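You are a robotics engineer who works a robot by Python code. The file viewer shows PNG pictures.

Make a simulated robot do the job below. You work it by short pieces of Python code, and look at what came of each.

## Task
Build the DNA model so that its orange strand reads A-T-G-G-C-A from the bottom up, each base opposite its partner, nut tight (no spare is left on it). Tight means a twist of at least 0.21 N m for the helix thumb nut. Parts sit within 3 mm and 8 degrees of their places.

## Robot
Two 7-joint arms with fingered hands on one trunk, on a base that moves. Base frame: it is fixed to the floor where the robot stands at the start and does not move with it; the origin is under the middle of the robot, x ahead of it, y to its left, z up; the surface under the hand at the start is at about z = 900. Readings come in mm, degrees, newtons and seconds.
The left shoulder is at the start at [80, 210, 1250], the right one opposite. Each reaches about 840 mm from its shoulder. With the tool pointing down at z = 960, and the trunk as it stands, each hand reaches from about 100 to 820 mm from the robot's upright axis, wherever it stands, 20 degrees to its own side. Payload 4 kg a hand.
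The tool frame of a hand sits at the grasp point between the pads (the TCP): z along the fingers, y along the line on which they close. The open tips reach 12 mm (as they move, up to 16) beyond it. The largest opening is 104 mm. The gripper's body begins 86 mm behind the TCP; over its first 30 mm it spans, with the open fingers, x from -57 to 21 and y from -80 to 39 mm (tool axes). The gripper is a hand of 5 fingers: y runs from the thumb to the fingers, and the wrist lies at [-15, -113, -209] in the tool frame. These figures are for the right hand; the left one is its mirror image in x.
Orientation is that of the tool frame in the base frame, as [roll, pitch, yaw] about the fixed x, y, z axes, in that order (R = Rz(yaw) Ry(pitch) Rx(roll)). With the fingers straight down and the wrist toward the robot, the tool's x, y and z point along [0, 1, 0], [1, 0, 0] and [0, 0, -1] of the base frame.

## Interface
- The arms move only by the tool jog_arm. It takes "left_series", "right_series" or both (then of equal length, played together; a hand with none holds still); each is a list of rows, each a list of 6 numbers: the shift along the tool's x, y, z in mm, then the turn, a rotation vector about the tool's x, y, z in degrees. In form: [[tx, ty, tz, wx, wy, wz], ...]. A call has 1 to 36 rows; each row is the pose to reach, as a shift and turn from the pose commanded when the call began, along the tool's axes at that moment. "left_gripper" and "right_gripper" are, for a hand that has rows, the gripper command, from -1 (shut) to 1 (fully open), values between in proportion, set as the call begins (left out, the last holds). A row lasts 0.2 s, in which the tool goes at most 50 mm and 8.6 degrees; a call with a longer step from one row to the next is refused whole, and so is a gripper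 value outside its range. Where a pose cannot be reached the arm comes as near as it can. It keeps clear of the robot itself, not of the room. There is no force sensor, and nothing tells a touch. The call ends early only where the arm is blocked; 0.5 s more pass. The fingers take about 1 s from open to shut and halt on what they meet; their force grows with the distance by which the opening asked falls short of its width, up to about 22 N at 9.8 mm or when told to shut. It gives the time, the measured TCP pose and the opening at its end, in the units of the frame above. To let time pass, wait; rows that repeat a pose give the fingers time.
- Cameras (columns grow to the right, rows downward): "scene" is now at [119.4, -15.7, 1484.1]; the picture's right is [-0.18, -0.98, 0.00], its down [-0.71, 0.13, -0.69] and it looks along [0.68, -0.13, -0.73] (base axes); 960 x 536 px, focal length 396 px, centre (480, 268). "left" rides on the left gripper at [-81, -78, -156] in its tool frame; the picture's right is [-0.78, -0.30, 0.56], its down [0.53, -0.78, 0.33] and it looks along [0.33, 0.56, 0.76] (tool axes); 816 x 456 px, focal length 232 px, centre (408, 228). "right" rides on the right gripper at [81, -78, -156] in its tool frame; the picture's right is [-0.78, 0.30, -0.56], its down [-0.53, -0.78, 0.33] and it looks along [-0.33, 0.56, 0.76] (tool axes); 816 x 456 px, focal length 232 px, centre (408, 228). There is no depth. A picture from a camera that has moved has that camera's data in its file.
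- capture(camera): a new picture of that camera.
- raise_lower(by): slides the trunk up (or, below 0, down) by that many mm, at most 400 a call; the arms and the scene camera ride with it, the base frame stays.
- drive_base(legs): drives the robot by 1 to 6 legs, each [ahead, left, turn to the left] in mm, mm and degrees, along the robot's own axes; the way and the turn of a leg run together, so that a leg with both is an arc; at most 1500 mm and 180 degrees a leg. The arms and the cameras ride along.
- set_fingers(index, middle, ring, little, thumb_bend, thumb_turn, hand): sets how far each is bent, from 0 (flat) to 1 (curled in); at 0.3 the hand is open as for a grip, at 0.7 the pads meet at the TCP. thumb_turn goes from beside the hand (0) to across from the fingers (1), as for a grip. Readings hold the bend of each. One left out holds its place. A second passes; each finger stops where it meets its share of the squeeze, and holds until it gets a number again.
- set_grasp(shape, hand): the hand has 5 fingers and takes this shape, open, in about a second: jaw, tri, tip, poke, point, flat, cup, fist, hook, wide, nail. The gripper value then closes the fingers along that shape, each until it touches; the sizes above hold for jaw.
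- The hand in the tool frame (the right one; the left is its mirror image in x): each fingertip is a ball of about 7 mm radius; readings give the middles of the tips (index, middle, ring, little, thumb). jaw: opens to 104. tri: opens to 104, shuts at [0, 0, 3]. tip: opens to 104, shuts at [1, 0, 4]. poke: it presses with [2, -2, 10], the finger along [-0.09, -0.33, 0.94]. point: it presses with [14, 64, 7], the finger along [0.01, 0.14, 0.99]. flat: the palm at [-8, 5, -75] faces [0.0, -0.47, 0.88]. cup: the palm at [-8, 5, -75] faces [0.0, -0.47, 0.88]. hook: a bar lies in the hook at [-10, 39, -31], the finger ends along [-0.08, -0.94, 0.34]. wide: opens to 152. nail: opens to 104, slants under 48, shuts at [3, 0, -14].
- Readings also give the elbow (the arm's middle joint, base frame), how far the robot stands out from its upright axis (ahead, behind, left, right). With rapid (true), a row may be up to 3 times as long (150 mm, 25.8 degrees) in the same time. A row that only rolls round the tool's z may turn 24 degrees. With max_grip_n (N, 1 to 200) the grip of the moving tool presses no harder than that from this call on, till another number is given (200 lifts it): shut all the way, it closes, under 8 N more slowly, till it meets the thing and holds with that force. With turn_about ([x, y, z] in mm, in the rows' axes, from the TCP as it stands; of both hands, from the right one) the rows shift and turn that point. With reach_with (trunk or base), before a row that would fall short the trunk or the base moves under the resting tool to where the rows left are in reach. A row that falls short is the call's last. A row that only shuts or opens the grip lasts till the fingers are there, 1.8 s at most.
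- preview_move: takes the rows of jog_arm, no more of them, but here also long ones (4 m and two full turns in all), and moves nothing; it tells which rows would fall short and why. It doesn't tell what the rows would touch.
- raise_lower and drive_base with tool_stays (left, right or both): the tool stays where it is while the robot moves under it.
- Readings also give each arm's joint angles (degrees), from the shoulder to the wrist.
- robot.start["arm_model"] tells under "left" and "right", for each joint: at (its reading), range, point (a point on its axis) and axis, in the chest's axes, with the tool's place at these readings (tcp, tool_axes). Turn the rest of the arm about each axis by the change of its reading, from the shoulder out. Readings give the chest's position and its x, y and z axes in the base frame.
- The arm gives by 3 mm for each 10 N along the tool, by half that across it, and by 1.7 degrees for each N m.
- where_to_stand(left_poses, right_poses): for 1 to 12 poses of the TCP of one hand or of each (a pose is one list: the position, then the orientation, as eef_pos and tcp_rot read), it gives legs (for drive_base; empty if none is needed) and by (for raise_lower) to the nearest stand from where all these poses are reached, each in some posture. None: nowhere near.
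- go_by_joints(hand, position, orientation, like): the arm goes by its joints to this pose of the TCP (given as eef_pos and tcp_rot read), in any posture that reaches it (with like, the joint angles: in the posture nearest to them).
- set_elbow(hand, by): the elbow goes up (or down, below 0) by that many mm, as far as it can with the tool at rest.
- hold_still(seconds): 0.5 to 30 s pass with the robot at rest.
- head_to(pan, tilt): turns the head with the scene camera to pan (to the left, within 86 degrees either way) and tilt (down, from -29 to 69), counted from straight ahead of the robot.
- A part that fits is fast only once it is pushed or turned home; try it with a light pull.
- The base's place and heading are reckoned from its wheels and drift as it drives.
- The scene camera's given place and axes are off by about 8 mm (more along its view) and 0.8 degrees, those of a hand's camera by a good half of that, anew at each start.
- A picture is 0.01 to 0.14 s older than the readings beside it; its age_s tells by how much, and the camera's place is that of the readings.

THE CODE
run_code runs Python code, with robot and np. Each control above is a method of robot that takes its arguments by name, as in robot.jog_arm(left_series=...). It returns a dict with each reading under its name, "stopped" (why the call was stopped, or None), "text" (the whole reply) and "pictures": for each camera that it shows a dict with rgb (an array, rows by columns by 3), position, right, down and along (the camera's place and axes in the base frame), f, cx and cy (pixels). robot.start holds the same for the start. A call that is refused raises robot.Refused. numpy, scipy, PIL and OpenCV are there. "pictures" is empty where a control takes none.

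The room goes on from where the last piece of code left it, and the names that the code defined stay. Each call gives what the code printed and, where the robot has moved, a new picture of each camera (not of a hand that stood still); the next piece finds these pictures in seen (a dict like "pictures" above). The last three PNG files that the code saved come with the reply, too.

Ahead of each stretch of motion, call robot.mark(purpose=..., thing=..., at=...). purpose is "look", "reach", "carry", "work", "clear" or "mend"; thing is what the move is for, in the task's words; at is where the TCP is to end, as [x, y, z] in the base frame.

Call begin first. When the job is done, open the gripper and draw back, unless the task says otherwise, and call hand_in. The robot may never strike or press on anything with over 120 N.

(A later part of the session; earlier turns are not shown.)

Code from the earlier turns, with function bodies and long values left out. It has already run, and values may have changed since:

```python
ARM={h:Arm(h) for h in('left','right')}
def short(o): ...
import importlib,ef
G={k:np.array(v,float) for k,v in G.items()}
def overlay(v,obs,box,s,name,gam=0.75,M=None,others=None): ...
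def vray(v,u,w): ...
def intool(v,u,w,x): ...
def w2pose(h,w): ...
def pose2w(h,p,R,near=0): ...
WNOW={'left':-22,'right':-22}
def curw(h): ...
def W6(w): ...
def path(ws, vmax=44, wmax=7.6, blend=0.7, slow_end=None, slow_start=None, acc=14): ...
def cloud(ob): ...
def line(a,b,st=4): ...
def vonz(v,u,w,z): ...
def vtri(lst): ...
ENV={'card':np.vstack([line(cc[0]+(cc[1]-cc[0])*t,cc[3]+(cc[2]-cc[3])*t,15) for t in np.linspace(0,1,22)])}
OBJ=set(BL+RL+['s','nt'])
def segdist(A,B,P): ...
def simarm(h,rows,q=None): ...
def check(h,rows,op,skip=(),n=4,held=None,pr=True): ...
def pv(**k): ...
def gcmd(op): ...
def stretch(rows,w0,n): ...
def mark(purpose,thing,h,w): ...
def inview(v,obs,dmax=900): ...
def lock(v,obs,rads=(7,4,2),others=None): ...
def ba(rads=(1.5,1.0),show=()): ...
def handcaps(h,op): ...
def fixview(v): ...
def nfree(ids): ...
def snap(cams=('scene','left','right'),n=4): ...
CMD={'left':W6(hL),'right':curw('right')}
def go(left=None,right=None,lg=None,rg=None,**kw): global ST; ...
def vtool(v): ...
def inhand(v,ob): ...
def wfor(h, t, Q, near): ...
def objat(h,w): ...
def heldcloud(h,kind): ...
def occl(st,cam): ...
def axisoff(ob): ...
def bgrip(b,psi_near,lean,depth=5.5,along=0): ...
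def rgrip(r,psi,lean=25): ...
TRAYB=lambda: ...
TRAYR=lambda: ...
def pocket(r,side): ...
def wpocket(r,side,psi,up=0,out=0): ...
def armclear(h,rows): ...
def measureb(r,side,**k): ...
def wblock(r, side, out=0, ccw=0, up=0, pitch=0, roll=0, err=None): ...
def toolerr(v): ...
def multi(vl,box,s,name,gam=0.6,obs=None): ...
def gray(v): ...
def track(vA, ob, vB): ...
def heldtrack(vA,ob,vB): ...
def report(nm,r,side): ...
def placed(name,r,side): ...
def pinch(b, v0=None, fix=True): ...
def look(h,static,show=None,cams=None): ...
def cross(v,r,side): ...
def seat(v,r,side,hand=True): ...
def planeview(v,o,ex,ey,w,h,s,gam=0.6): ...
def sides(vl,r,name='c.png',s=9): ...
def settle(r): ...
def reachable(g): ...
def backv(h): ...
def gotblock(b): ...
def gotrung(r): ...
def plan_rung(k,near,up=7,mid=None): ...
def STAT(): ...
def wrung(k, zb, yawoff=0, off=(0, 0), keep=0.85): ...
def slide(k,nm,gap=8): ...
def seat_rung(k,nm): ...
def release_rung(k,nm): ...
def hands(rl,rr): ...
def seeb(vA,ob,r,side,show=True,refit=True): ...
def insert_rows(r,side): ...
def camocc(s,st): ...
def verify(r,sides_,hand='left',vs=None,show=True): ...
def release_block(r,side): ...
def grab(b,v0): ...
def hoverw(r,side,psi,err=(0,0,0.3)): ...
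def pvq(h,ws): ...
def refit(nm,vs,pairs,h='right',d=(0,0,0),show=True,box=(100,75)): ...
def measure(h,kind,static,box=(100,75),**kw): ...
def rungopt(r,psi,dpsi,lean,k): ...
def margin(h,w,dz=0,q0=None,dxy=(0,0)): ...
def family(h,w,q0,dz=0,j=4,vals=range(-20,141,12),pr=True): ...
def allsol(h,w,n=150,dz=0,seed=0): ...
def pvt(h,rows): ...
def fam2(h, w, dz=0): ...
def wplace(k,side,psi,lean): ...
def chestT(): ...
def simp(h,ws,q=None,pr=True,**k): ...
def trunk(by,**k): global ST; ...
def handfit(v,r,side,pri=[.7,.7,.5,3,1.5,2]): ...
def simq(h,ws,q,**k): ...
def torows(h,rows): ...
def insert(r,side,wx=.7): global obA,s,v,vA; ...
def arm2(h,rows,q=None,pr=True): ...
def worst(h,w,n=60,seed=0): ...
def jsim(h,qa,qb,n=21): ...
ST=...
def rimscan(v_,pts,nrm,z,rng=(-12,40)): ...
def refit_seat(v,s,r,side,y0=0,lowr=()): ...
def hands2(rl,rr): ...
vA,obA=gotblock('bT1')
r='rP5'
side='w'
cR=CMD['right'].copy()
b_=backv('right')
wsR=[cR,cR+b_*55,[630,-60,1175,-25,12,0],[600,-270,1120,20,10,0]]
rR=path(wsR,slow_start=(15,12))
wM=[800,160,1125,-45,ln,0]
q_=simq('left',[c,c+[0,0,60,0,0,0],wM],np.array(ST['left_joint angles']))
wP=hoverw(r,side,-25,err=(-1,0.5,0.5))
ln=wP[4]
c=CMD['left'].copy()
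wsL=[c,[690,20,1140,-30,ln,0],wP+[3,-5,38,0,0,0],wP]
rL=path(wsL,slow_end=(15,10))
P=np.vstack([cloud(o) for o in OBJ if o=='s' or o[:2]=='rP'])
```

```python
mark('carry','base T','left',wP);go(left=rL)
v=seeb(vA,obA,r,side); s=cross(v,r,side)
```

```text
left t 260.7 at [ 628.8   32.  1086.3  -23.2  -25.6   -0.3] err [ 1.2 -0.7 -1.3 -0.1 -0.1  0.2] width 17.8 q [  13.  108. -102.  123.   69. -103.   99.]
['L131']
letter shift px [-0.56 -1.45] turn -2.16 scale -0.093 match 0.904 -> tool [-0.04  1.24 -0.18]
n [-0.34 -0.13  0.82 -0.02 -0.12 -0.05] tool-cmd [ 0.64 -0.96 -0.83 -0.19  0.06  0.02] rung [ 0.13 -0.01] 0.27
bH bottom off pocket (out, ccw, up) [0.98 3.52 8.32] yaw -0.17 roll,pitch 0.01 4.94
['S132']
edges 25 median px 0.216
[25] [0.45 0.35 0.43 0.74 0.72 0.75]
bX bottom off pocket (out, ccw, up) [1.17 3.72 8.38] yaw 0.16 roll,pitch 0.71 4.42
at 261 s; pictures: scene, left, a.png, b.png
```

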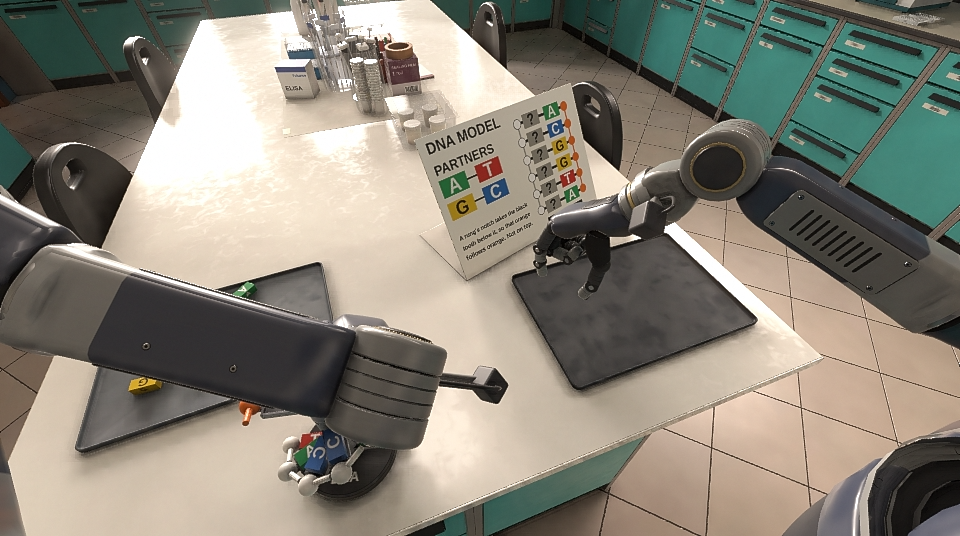

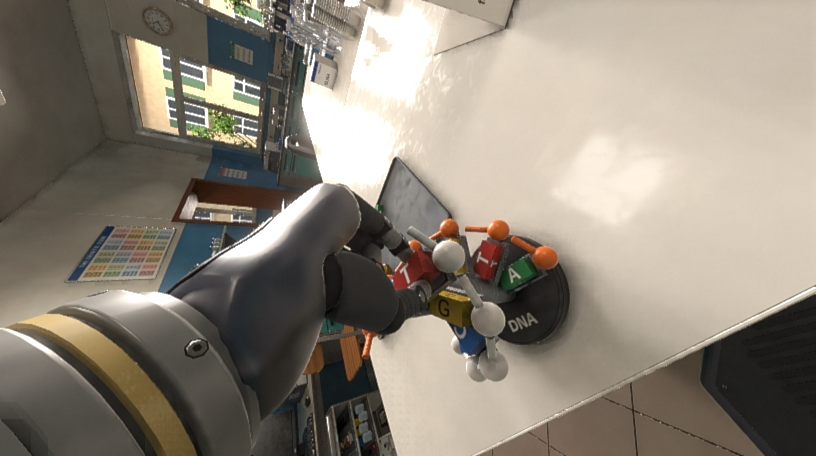

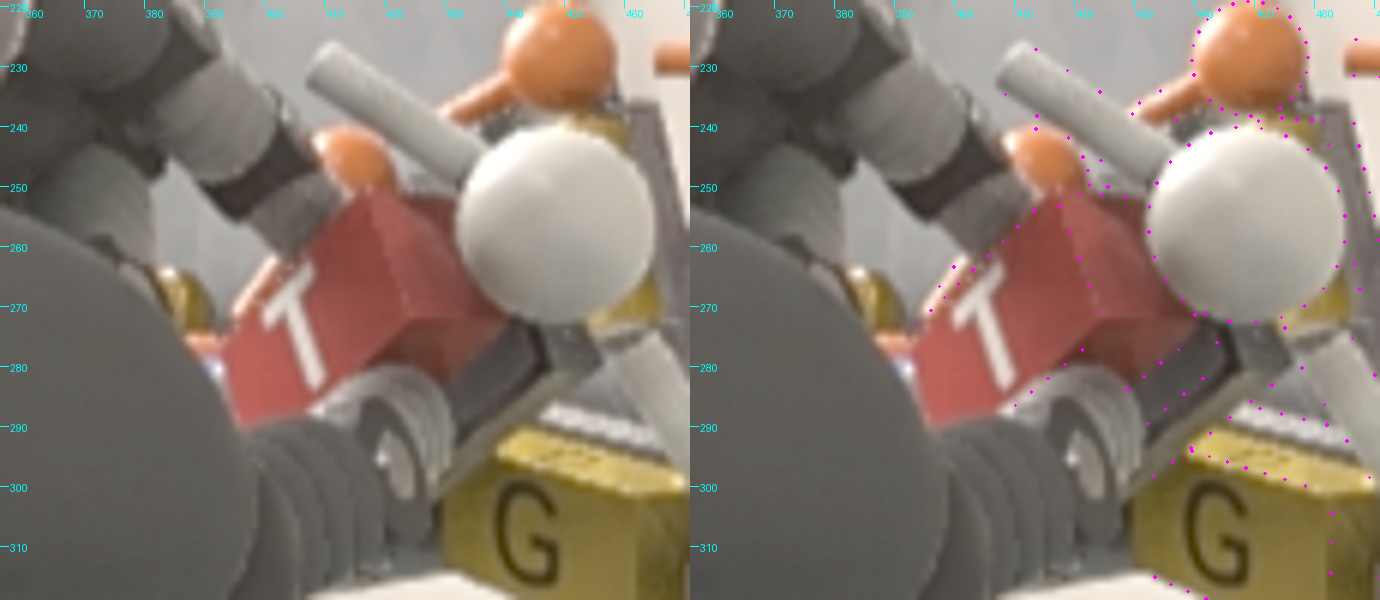

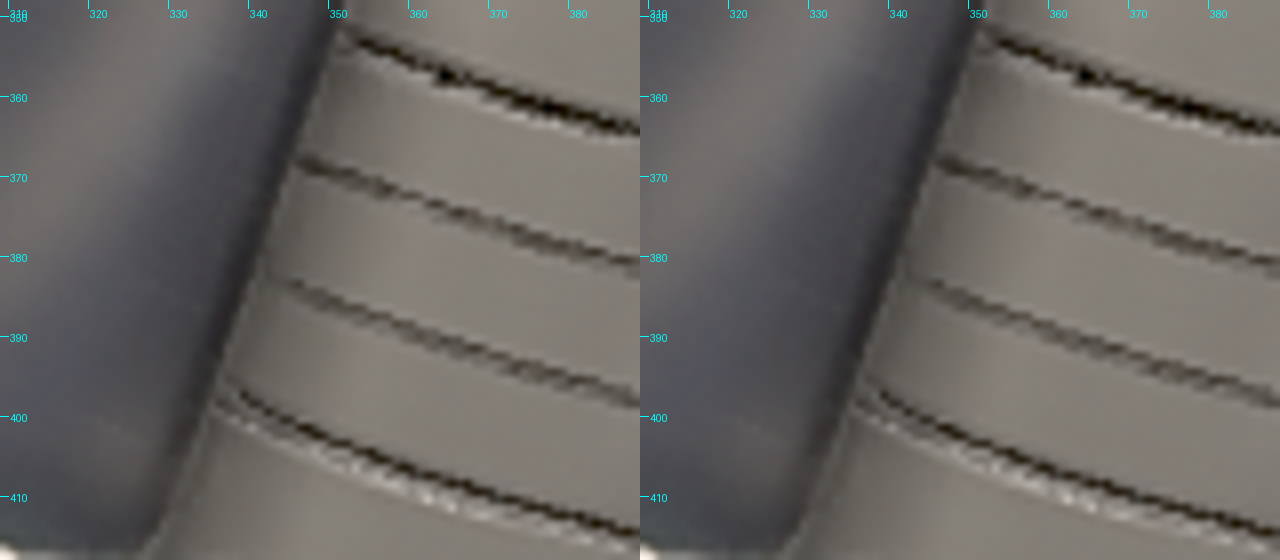

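```python
vr,=snap(('right',))
st_=['s']+[o for o in OBJ if o.startswith('rP')];oth=st_+[o for o in OBJ if o.startswith('bP')]+['bX']
ef.fit(G,[(vr,o) for o in st_+inview(vr,TRAYB(),1000)],nfree([vr['id']]),rads=(4,2.5,1.2),others=oth,verbose=True);print(G['n_'+vr['id']])
u=ef.pj(vr,ef.campose(vr,G),G['bH'][:3]);print(u);multi([vr,vr],(u[0]-50,0,u[0]+60,100),6,'b.png',obs=[[],oth])
```

```text
['R133']
edges 422 median px 0.205
[-0.97 -0.7  -0.13 -0.15 -0.03  0.04]
[195.71  48.07]
at 261 s; pictures: b.png
```

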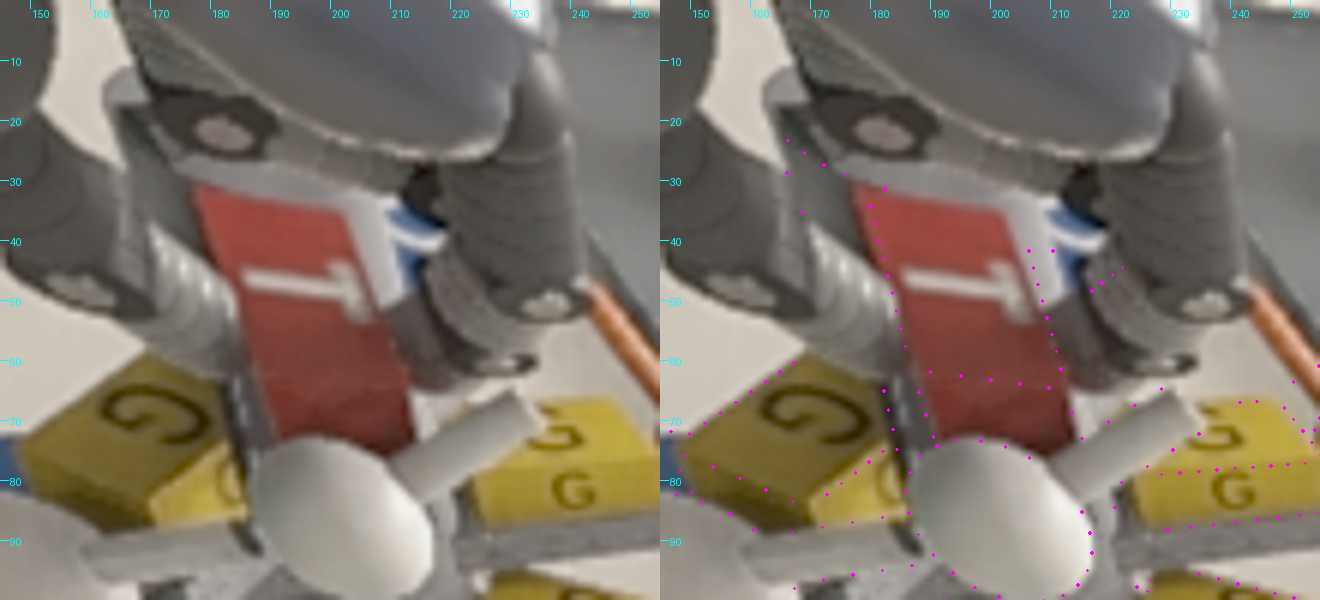

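```python
print(ST['t'],CMD)
vr['occ']=[pr for pr in vr['occ']]
occ0=vr['occ'];vr['occ']=[]
G['bX']=G['bH'].copy()
SD,M,rr=ef.fit(G,[(vr,'bX'),(v,'bX')],{'bX':[1,1,1,2.5,1.5,1.5]},rads=(2.5,1.5,1.2),others=oth);print([len(m['idx']) for m in M],SD['bX']);report('bX',r,side)
multi([vr,vr],(u[0]-40,15,u[0]+40,100),8,'b.png',obs=[[],oth])
uu=ef.pj(v,ef.campose(v,G),G['bH'][:3]);multi([v,v],(uu[0]-40,uu[1]-40,uu[0]+45,uu[1]+35),8,'a.png',obs=[[],oth])
```

```text
260.7 {'left': array([ 627.56,   32.74, 1087.67,  -23.1 ,  -25.49,   -0.44]), 'right': array([ 600., -270., 1120.,   20.,   10.,    0.])}
edges 54 median px 0.163
[30, 24] [0.18 0.24 0.21 0.33 0.46 0.53]
bX bottom off pocket (out, ccw, up) [1.67 2.87 8.7 ] yaw 2.96 roll,pitch 1.4 4.19
at 261 s; pictures: b.png, a.png
```

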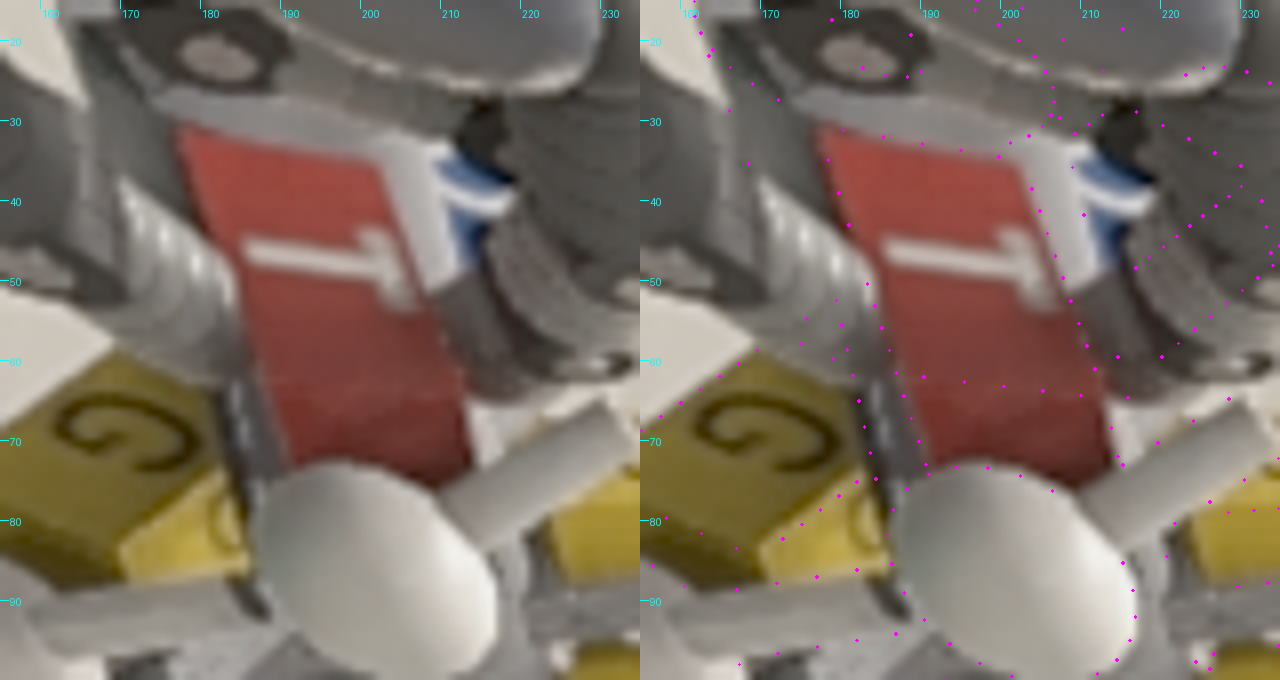

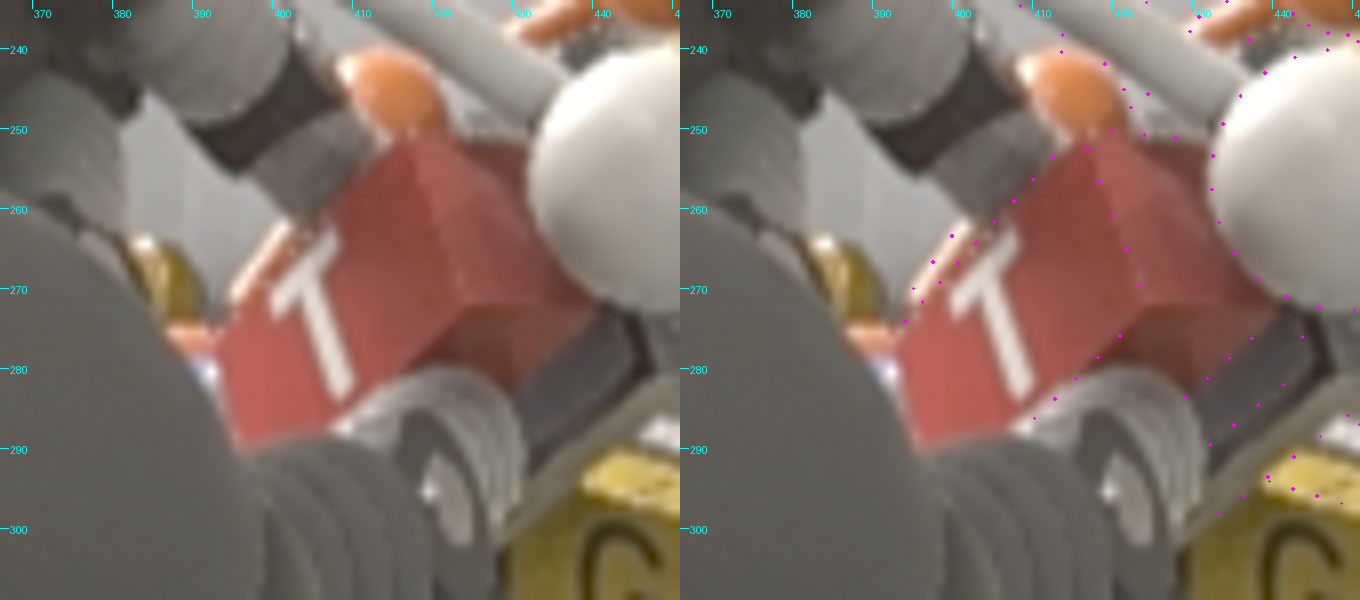

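```python
insert(r,side,.85)
```

```text
[[-1.9  3.8 -1.1 -2.5 -0.7 -1. ]
 [-2.2  3.2 -9.2 -2.4  4.3 -1.1]]
preview: ok
left t 262.4 at [ 624.7   36.7 1078.6  -25.4  -21.3   -1.6] err [-0.7  0.8  0.1  0.1 -0.2 -0. ] width 17.4 q [  16.  107. -102.  128.   64. -100.  101.]
['L134']
letter shift px [-0.33 -0.2 ] turn 1.88 scale 0.012 match 0.994 -> tool [ 0.08  0.17 -0.27]
n [-0.21 -0.22  0.2  -0.11 -0.06 -0.01] tool-cmd [-0.61 -0.65 -0.25  0.08 -0.11 -0.24] rung [ 0.13 -0.01] 0.27
bH bottom off pocket (out, ccw, up) [ 0.54 -1.08  0.07] yaw 0.27 roll,pitch -0.27 0.16
['S135']
rung moved [-0.31 -0.38 -0.5  -0.8   2.02 -0.42] n [-0.2  -0.23  0.22 -0.1  -0.04 -0.01]
block bottom in rung frame (out,ccw,up) [ 0.8  -0.21  2.04] tilt [-1.84 -0.73  0.  ]
at 262 s; pictures: scene, left, a.png, b.png
```

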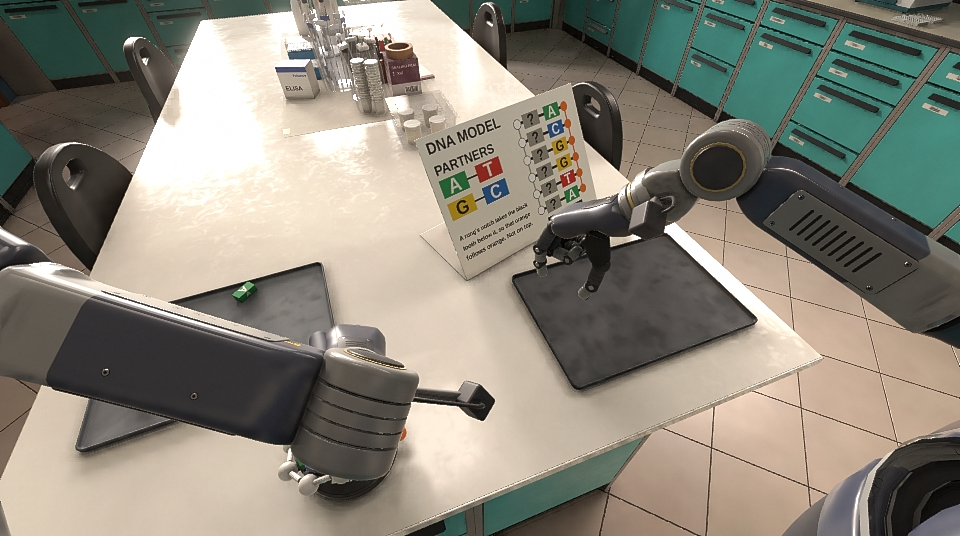

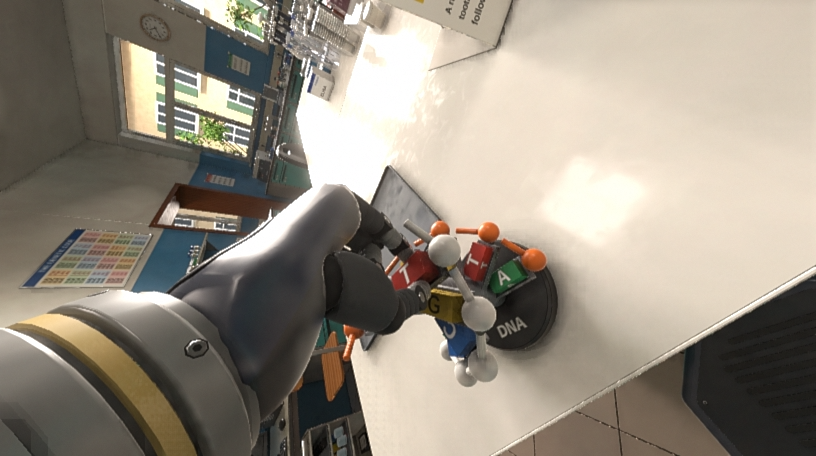

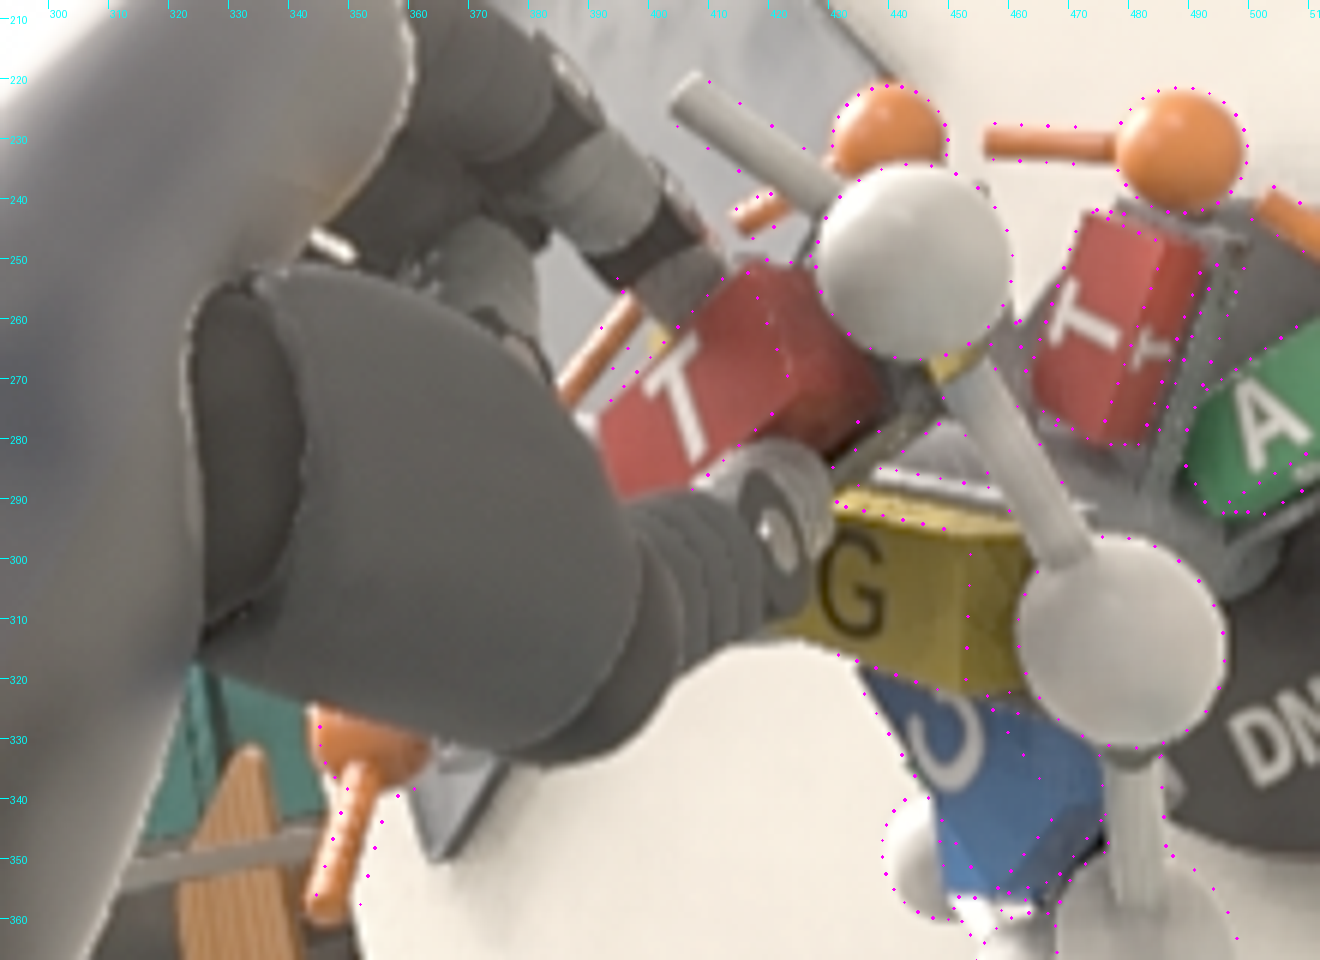

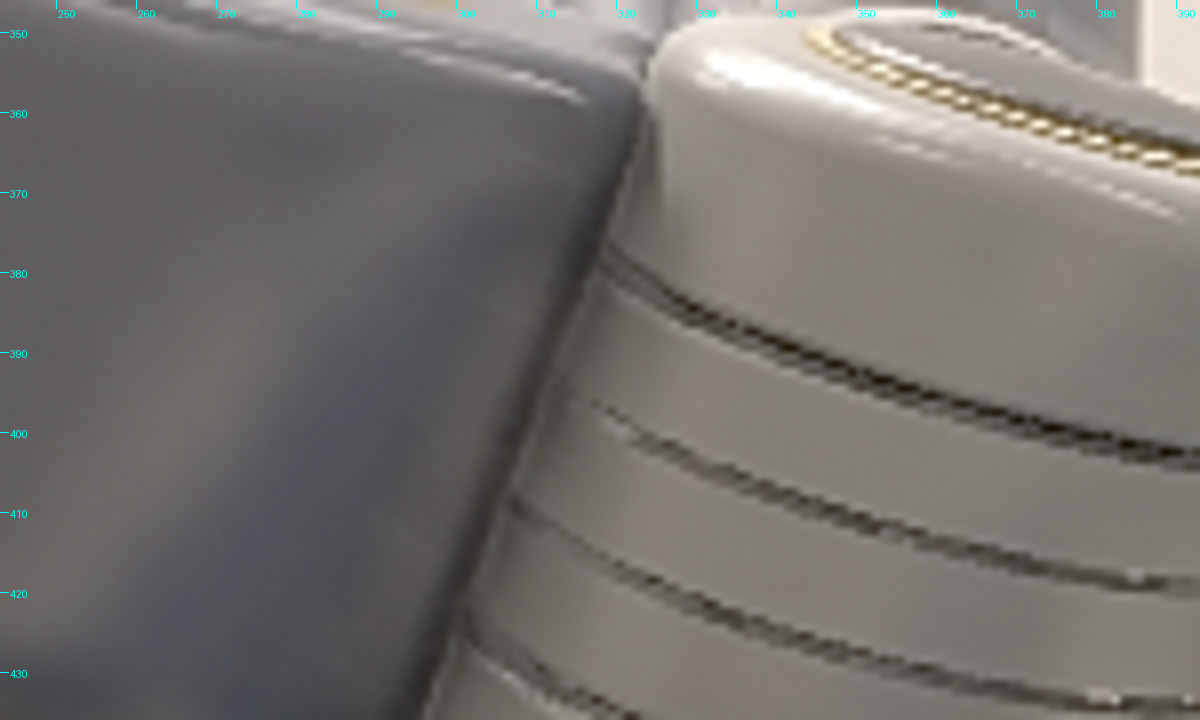

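```python
def seat2(v,r,side):
    vr,=snap(('right',));vr['occ']=[pr for pr in vr['occ']]
    G['rX']=G[r].copy();low=[o for o in OBJ if o.startswith('rP') and o!=r];oth=['s','rX','bX']+low+[o for o in OBJ if o.startswith('bP')];G['bX']=G['bH'].copy()
    pp=[(vr,o) for o in ['s']+low+inview(vr,TRAYB(),1000)]+[(v,o) for o in ['s']+low+inview(v,TRAYB(),450)]
    ef.fit(G,pp,nfree([vr['id'],v['id']]),rads=(3,2,1.2),others=oth,verbose=False)
    fr=nfree([vr['id'],v['id']]);fr['rX']=([.5,.5,.7,2,1.5,1.5],G[r])
    ef.fit(G,[(vr,'rX'),(v,'rX')],{'rX':fr['rX']},rads=(3,2),others=oth,verbose=False)
    SD,M,rr=ef.fit(G,pp+[(vr,'rX'),(v,'rX')],fr,rads=(1.5,1.2),others=oth,verbose=False)
    oc=vr['occ'];vr['occ']=[];ef.fit(G,[(vr,'bX'),(v,'bX')],{'bX':[1,1,1,2,1.5,1.5]},rads=(2,1.2),others=oth);vr['occ']=oc
    print('rung moved',G['rX']-G[r])
    t,Q=ef.pose6(G['rX']);sg=1 if side=='o' else -1;tb,Qb=ef.pose6(G['bX'])
    print('block bottom in rung frame (out,ccw,up)',Q.T@(tb+Qb@[0,0,-16]-t)*[sg,sg,1]-[41,0,-22],'tilt',Q.T@Qb[:,2]*57.3*[sg,sg,0])
    u=ef.pj(vr,ef.campose(vr,G),G['bX'][:3]);multi([vr,vr],(u[0]-45,max(0,u[1]-40),u[0]+45,max(0,u[1]-40)+100),7,'b.png',obs=[[],oth])
    u=ef.pj(v,ef.campose(v,G),G['rX'][:3]);overlay(v,oth,(u[0]-85,u[1]-90,u[0]+135,u[1]+90),6,'a.png',gam=0.6)
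    return vr
vr=seat2(v,r,side)
```

```text
['R136']
edges 48 median px 0.185
rung moved [-0.52 -0.67 -0.09 -0.94  2.09 -0.02]
block bottom in rung frame (out,ccw,up) [-0.51 -0.07  1.12] tilt [-0.57 -0.23  0.  ]
at 262 s; pictures: b.png, a.png
```

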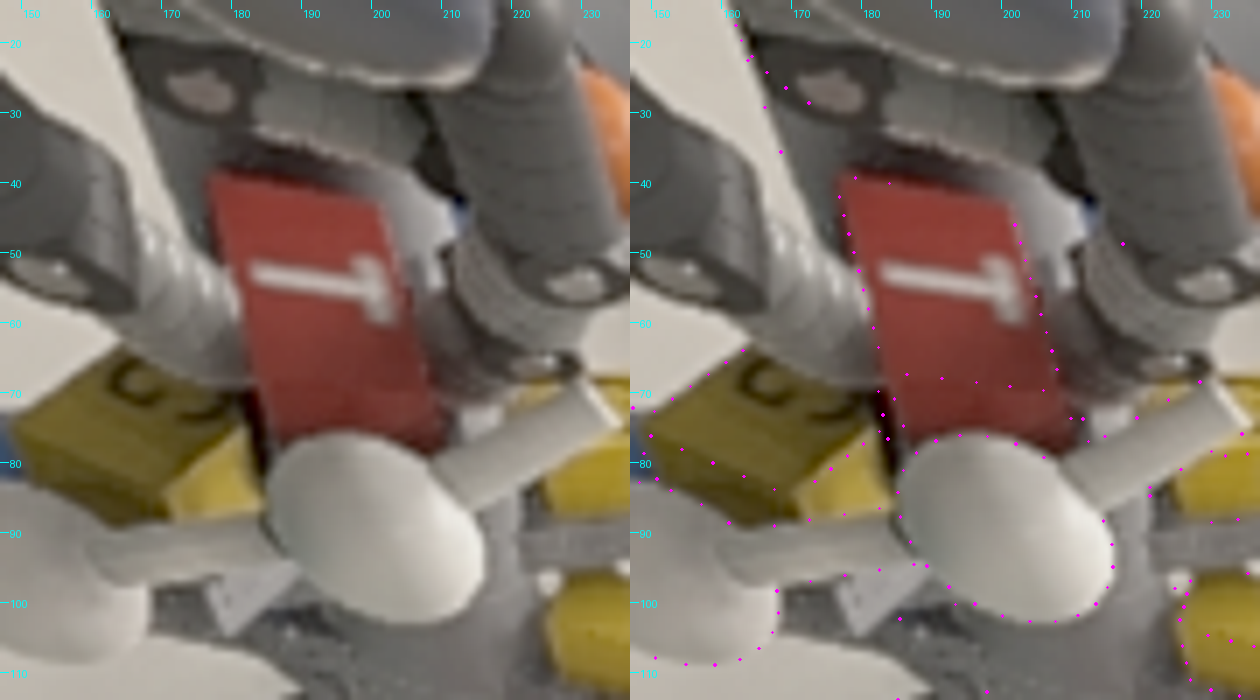

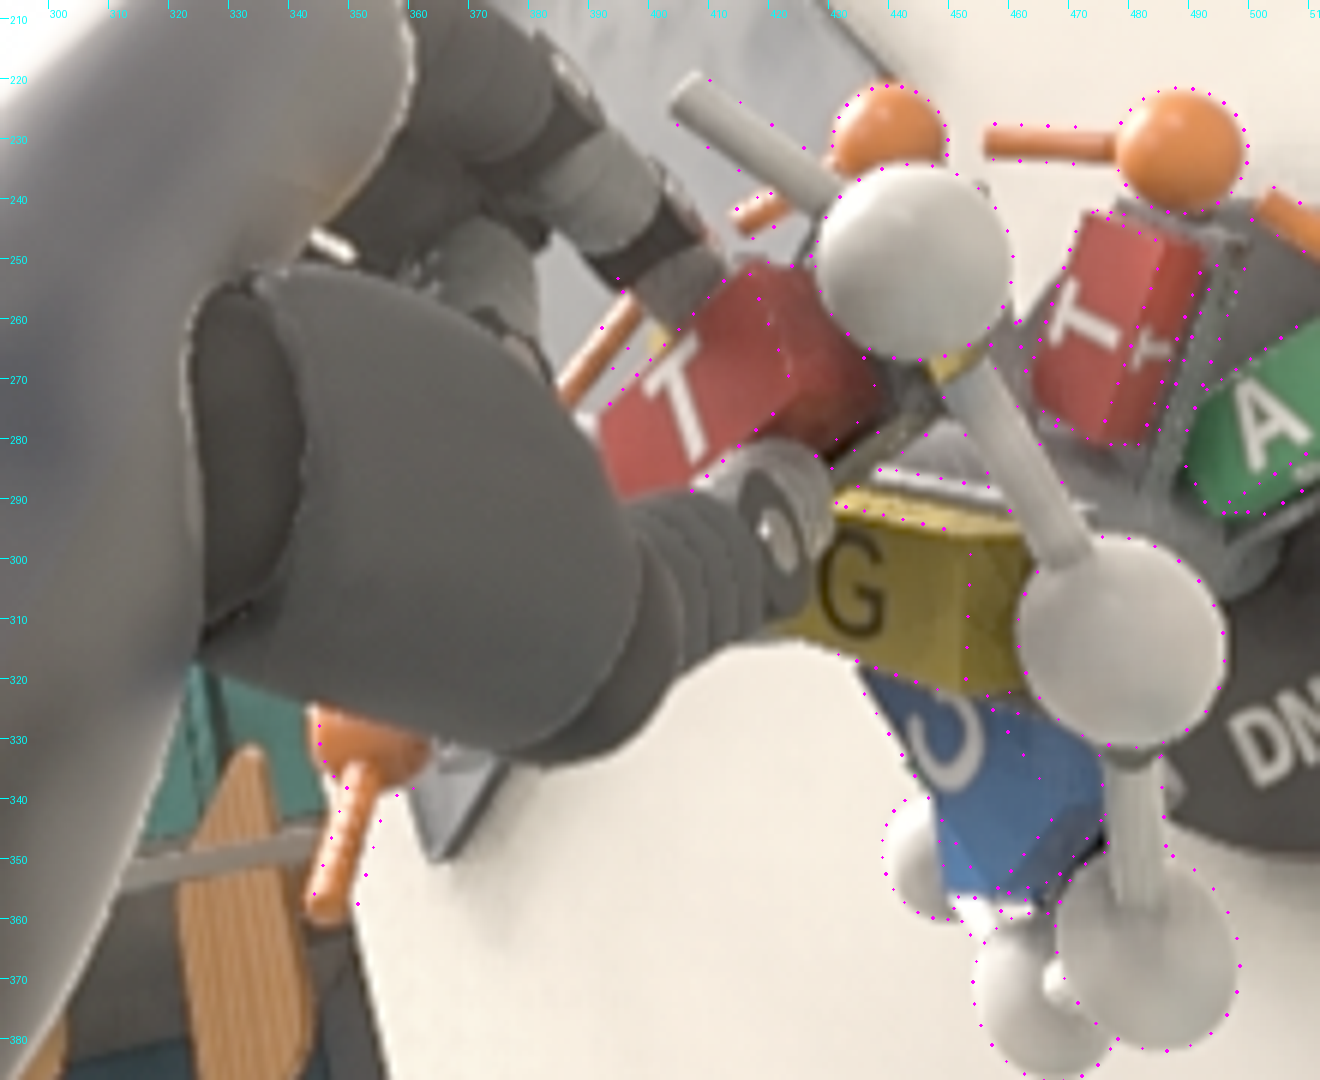

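```python
G[r][3]=G['rX'][3];release_block(r,side)
b='bA4';gL=bgrip(b,32,6,4.8)-np.array([-1.5,1.2,0.5,0,0,0]);print(gL,G[b])
c=CMD['left'].copy()
wsL=[c,c+[0,0,55,0,0,0],[720,30,1145,-25,-18,0],[900,100,1080,0,-5,0],gL+[0,0,60,0,0,0],gL]
rL=path(wsL,slow_start=(12,10),slow_end=(15,10));check('left',rL,30,n=7);print(pvt('left',rL),arm2('left',rL,pr=False))
simq('left',wsL,np.array(ST['left_joint angles']));hands(rL,[CMD['right']]);print(ENV.keys())
```

```text
left t 263.9 at [ 624.    35.9 1078.4  -25.4  -21.3   -1.6] err [-1.4 -0.  -0.1  0.1 -0.2 -0. ] width 30.9 q [  16.  107. -102.  128.   64. -100.  101.]
[1059.2   152.68  915.95   31.86    6.      0.  ] [1057.7   153.88  921.25  121.86]
left 18 rows; near: [('trayL', (2.6, 'itip', 17)), ('bA4', (3.9, 'ttip', 17)), ('table', (4.5, 'itip', 17)), ('rP5', (5.0, 'idx', 0)), ('bP5w', (5.1, 'ttip', 0)), ('bP4w', (20.4, 'ttip', 0)), ('rP4', (24.7, 'ttip', 0))] ; ik err 0.1 0.0 q [  22.   75. -100.   23.   58.  -51.   75.]
({'every row is in reach': ''}, 18) [ 90.77 162.13]
  n 17 err 0.1 marg 10.6 min|q6| 51 max step 13 end [  22.   75. -100.   23.   58.  -51.   75.] [ 690.  258. 1218.]
hand to hand [146 142 134 130 141 169 196 218 247 280 314 350 389 408 415 413 412 411]
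dict_keys(['card', 'trayL', 'trayR'])
at 264 s; pictures: scene, left
```

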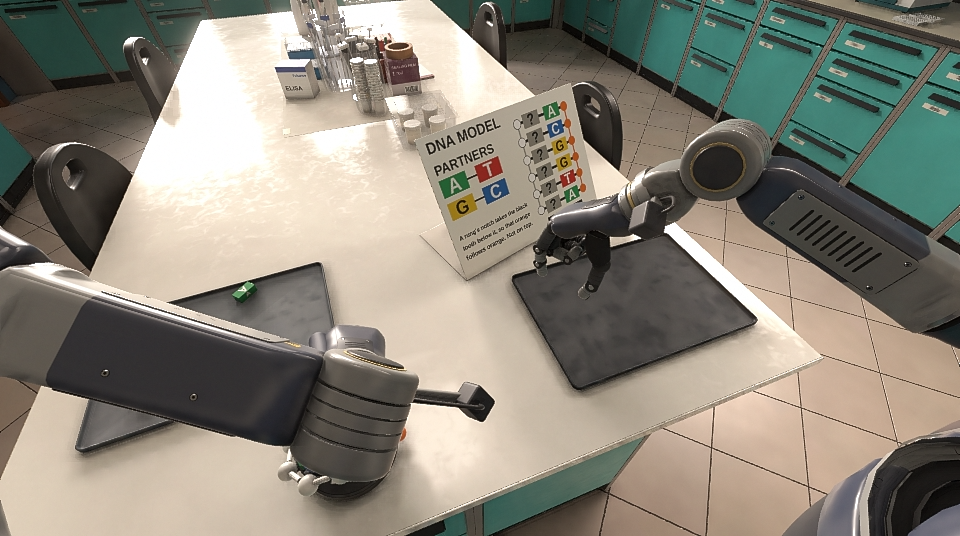

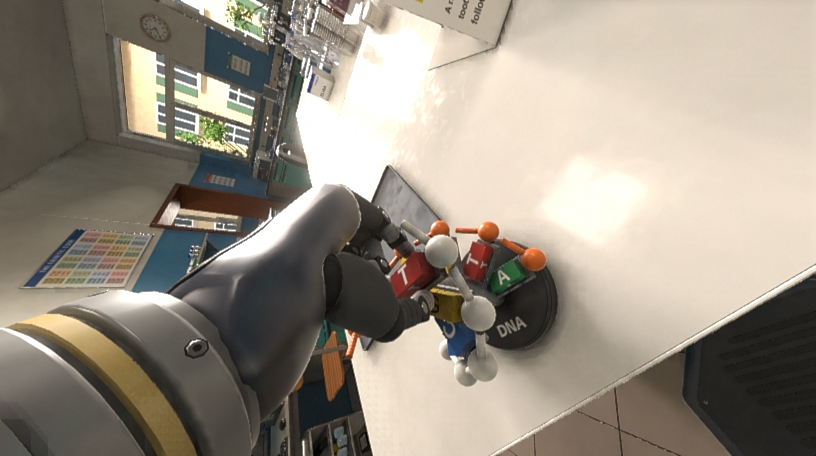

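```python
gC=gL.copy();gL=bgrip(b,32,6,4.8);gC[2]=gL[2]+0.3
wsL=[c,c+[0,0,55,0,0,0],[720,30,1145,-25,-18,0],[900,100,1080,0,-5,0],gC+[0,0,60,0,0,0],gC]
rL=path(wsL,slow_start=(12,10),slow_end=(15,10))
mark('reach','base A','left',gC);go(left=rL)
(vL0,),pl=look('left',TRAYB())
print(pose2w('left',*vtool(vL0),WNOW['left'])-gL)
u=ef.pj(vL0,ef.campose(vL0,G),G[b][:3]);overlay(vL0,[b],(u[0]-70,u[1]-60,u[0]+70,u[1]+60),7,'a.png')
```

```text
left t 268.5 at [1061.4  152.4  916.    31.6    6.1    0.1] err [ 2.2 -0.3 -0.8 -0.3  0.1  0.1] width 30.9 q [ 23.  73. -91.  25.  49. -53.  74.]
['L137']
L137 [ 0.05  1.41 -0.06 -0.04 -0.06  0.05] tool-cmd [ 2.01  1.93 -1.42 -0.25  0.16  0.04]
[ 3.51  0.73 -1.12 -0.25  0.16  0.04]
at 268 s; pictures: scene, left, a.png
```

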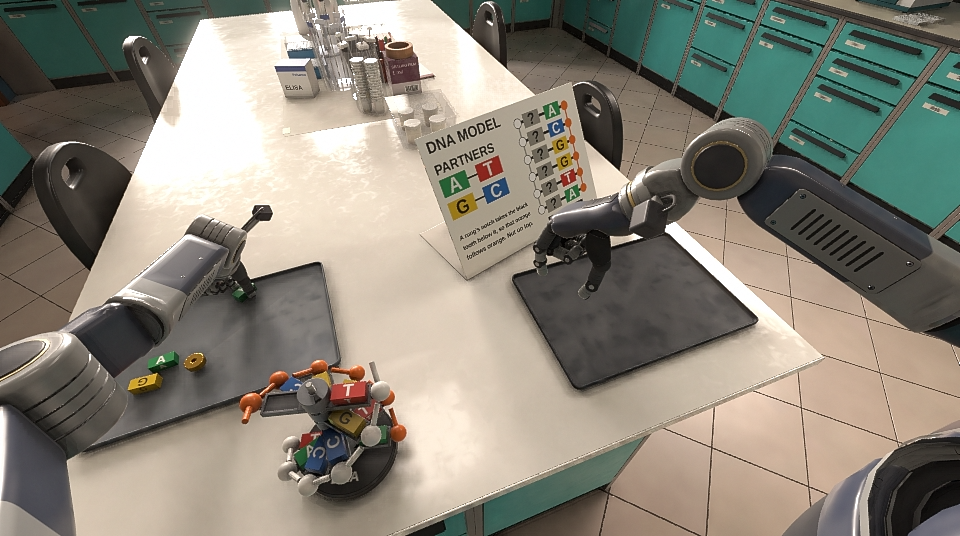

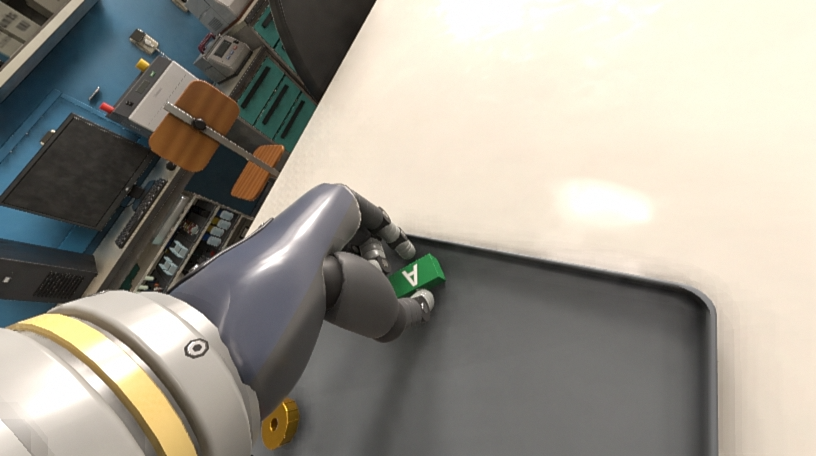

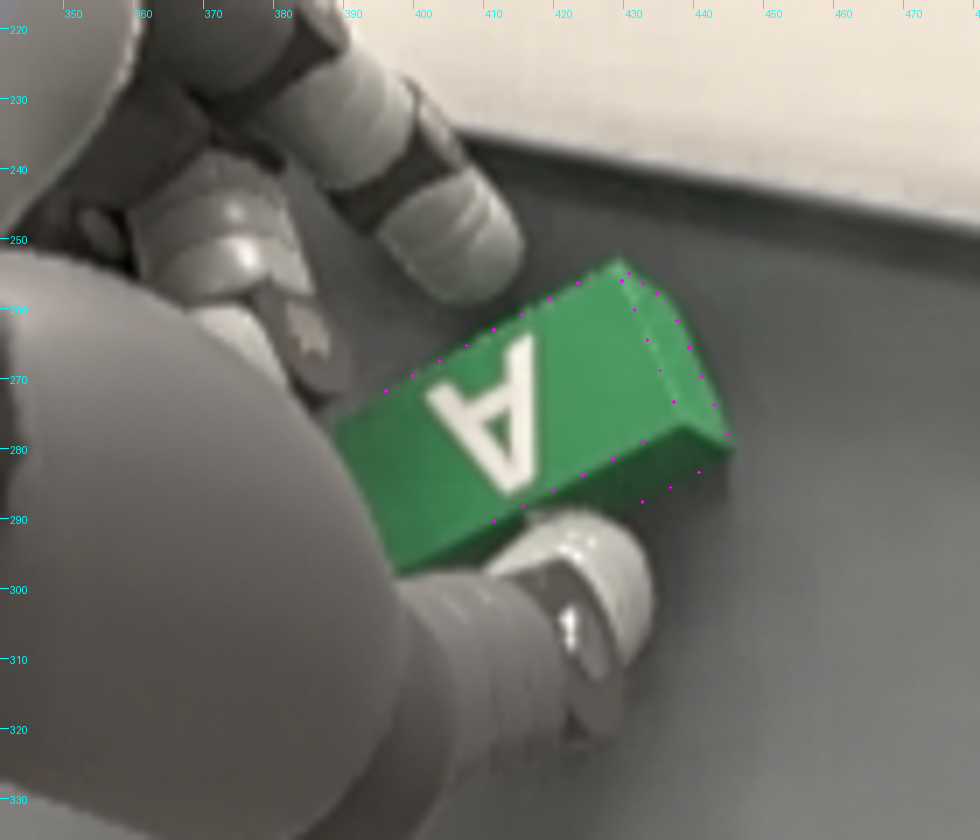

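```python
vA,obA=grab(b,vL0)
vs=verify('rP5','w',hand=None)
multi([vL0,vL0],(250,385,320,456),9,'c.png',obs=[[],['nt']])
print(G['nt'],[k_ for k_ in G if 'nut' in k_ or k_=='nt'],G.get('nut'))
```

```text
left t 269.1 at [1055.   152.3  918.1   31.6    6.1    0.1] err [-0.1  0.4  0.  -0.3  0.1  0.1] width 30.9 q [ 25.  74. -92.  28.  48. -54.  76.]
left t 270.6 at [1054.9  152.3  918.5   31.6    6.1    0.2] err [-0.2  0.4  0.4 -0.3  0.1  0.2] width 11.8 q [ 25.  74. -92.  29.  48. -54.  76.]
['L138']
L138 [ 0.27 -0.2  -0.33 -0.02 -0.03 -0.  ] tool-cmd [ 0.18  0.72 -0.32 -0.25  0.09  0.13]
edges 12 median px 0.222
bHL138 [1057.32  152.28  921.43  123.13   -0.1    -0.08] moved [-0.38 -1.6   0.18  1.27] sd [0.3  0.26 0.3  1.15 0.62 0.66]
grip point in block frame [ 1.32  1.5  -3.71] [-1.6, 12.7, 3.4] [1.5, -15.5, 3.5]
['S139']
rP5 off axis/height [ 0.29 -0.02  0.05] yaw-nominal -1.75 tilt [0.26 0.63]
[41] q5w bottom off pocket (out, ccw, up) [-0.11 -0.4   0.26] yaw 0.87 roll,pitch 1.42 -0.67
[928.29 256.68 921.32   0.  ] ['nut', 'nt'] [15.55 10.96  3.86]
at 271 s; pictures: scene, left, a.png, b.png, c.png
```

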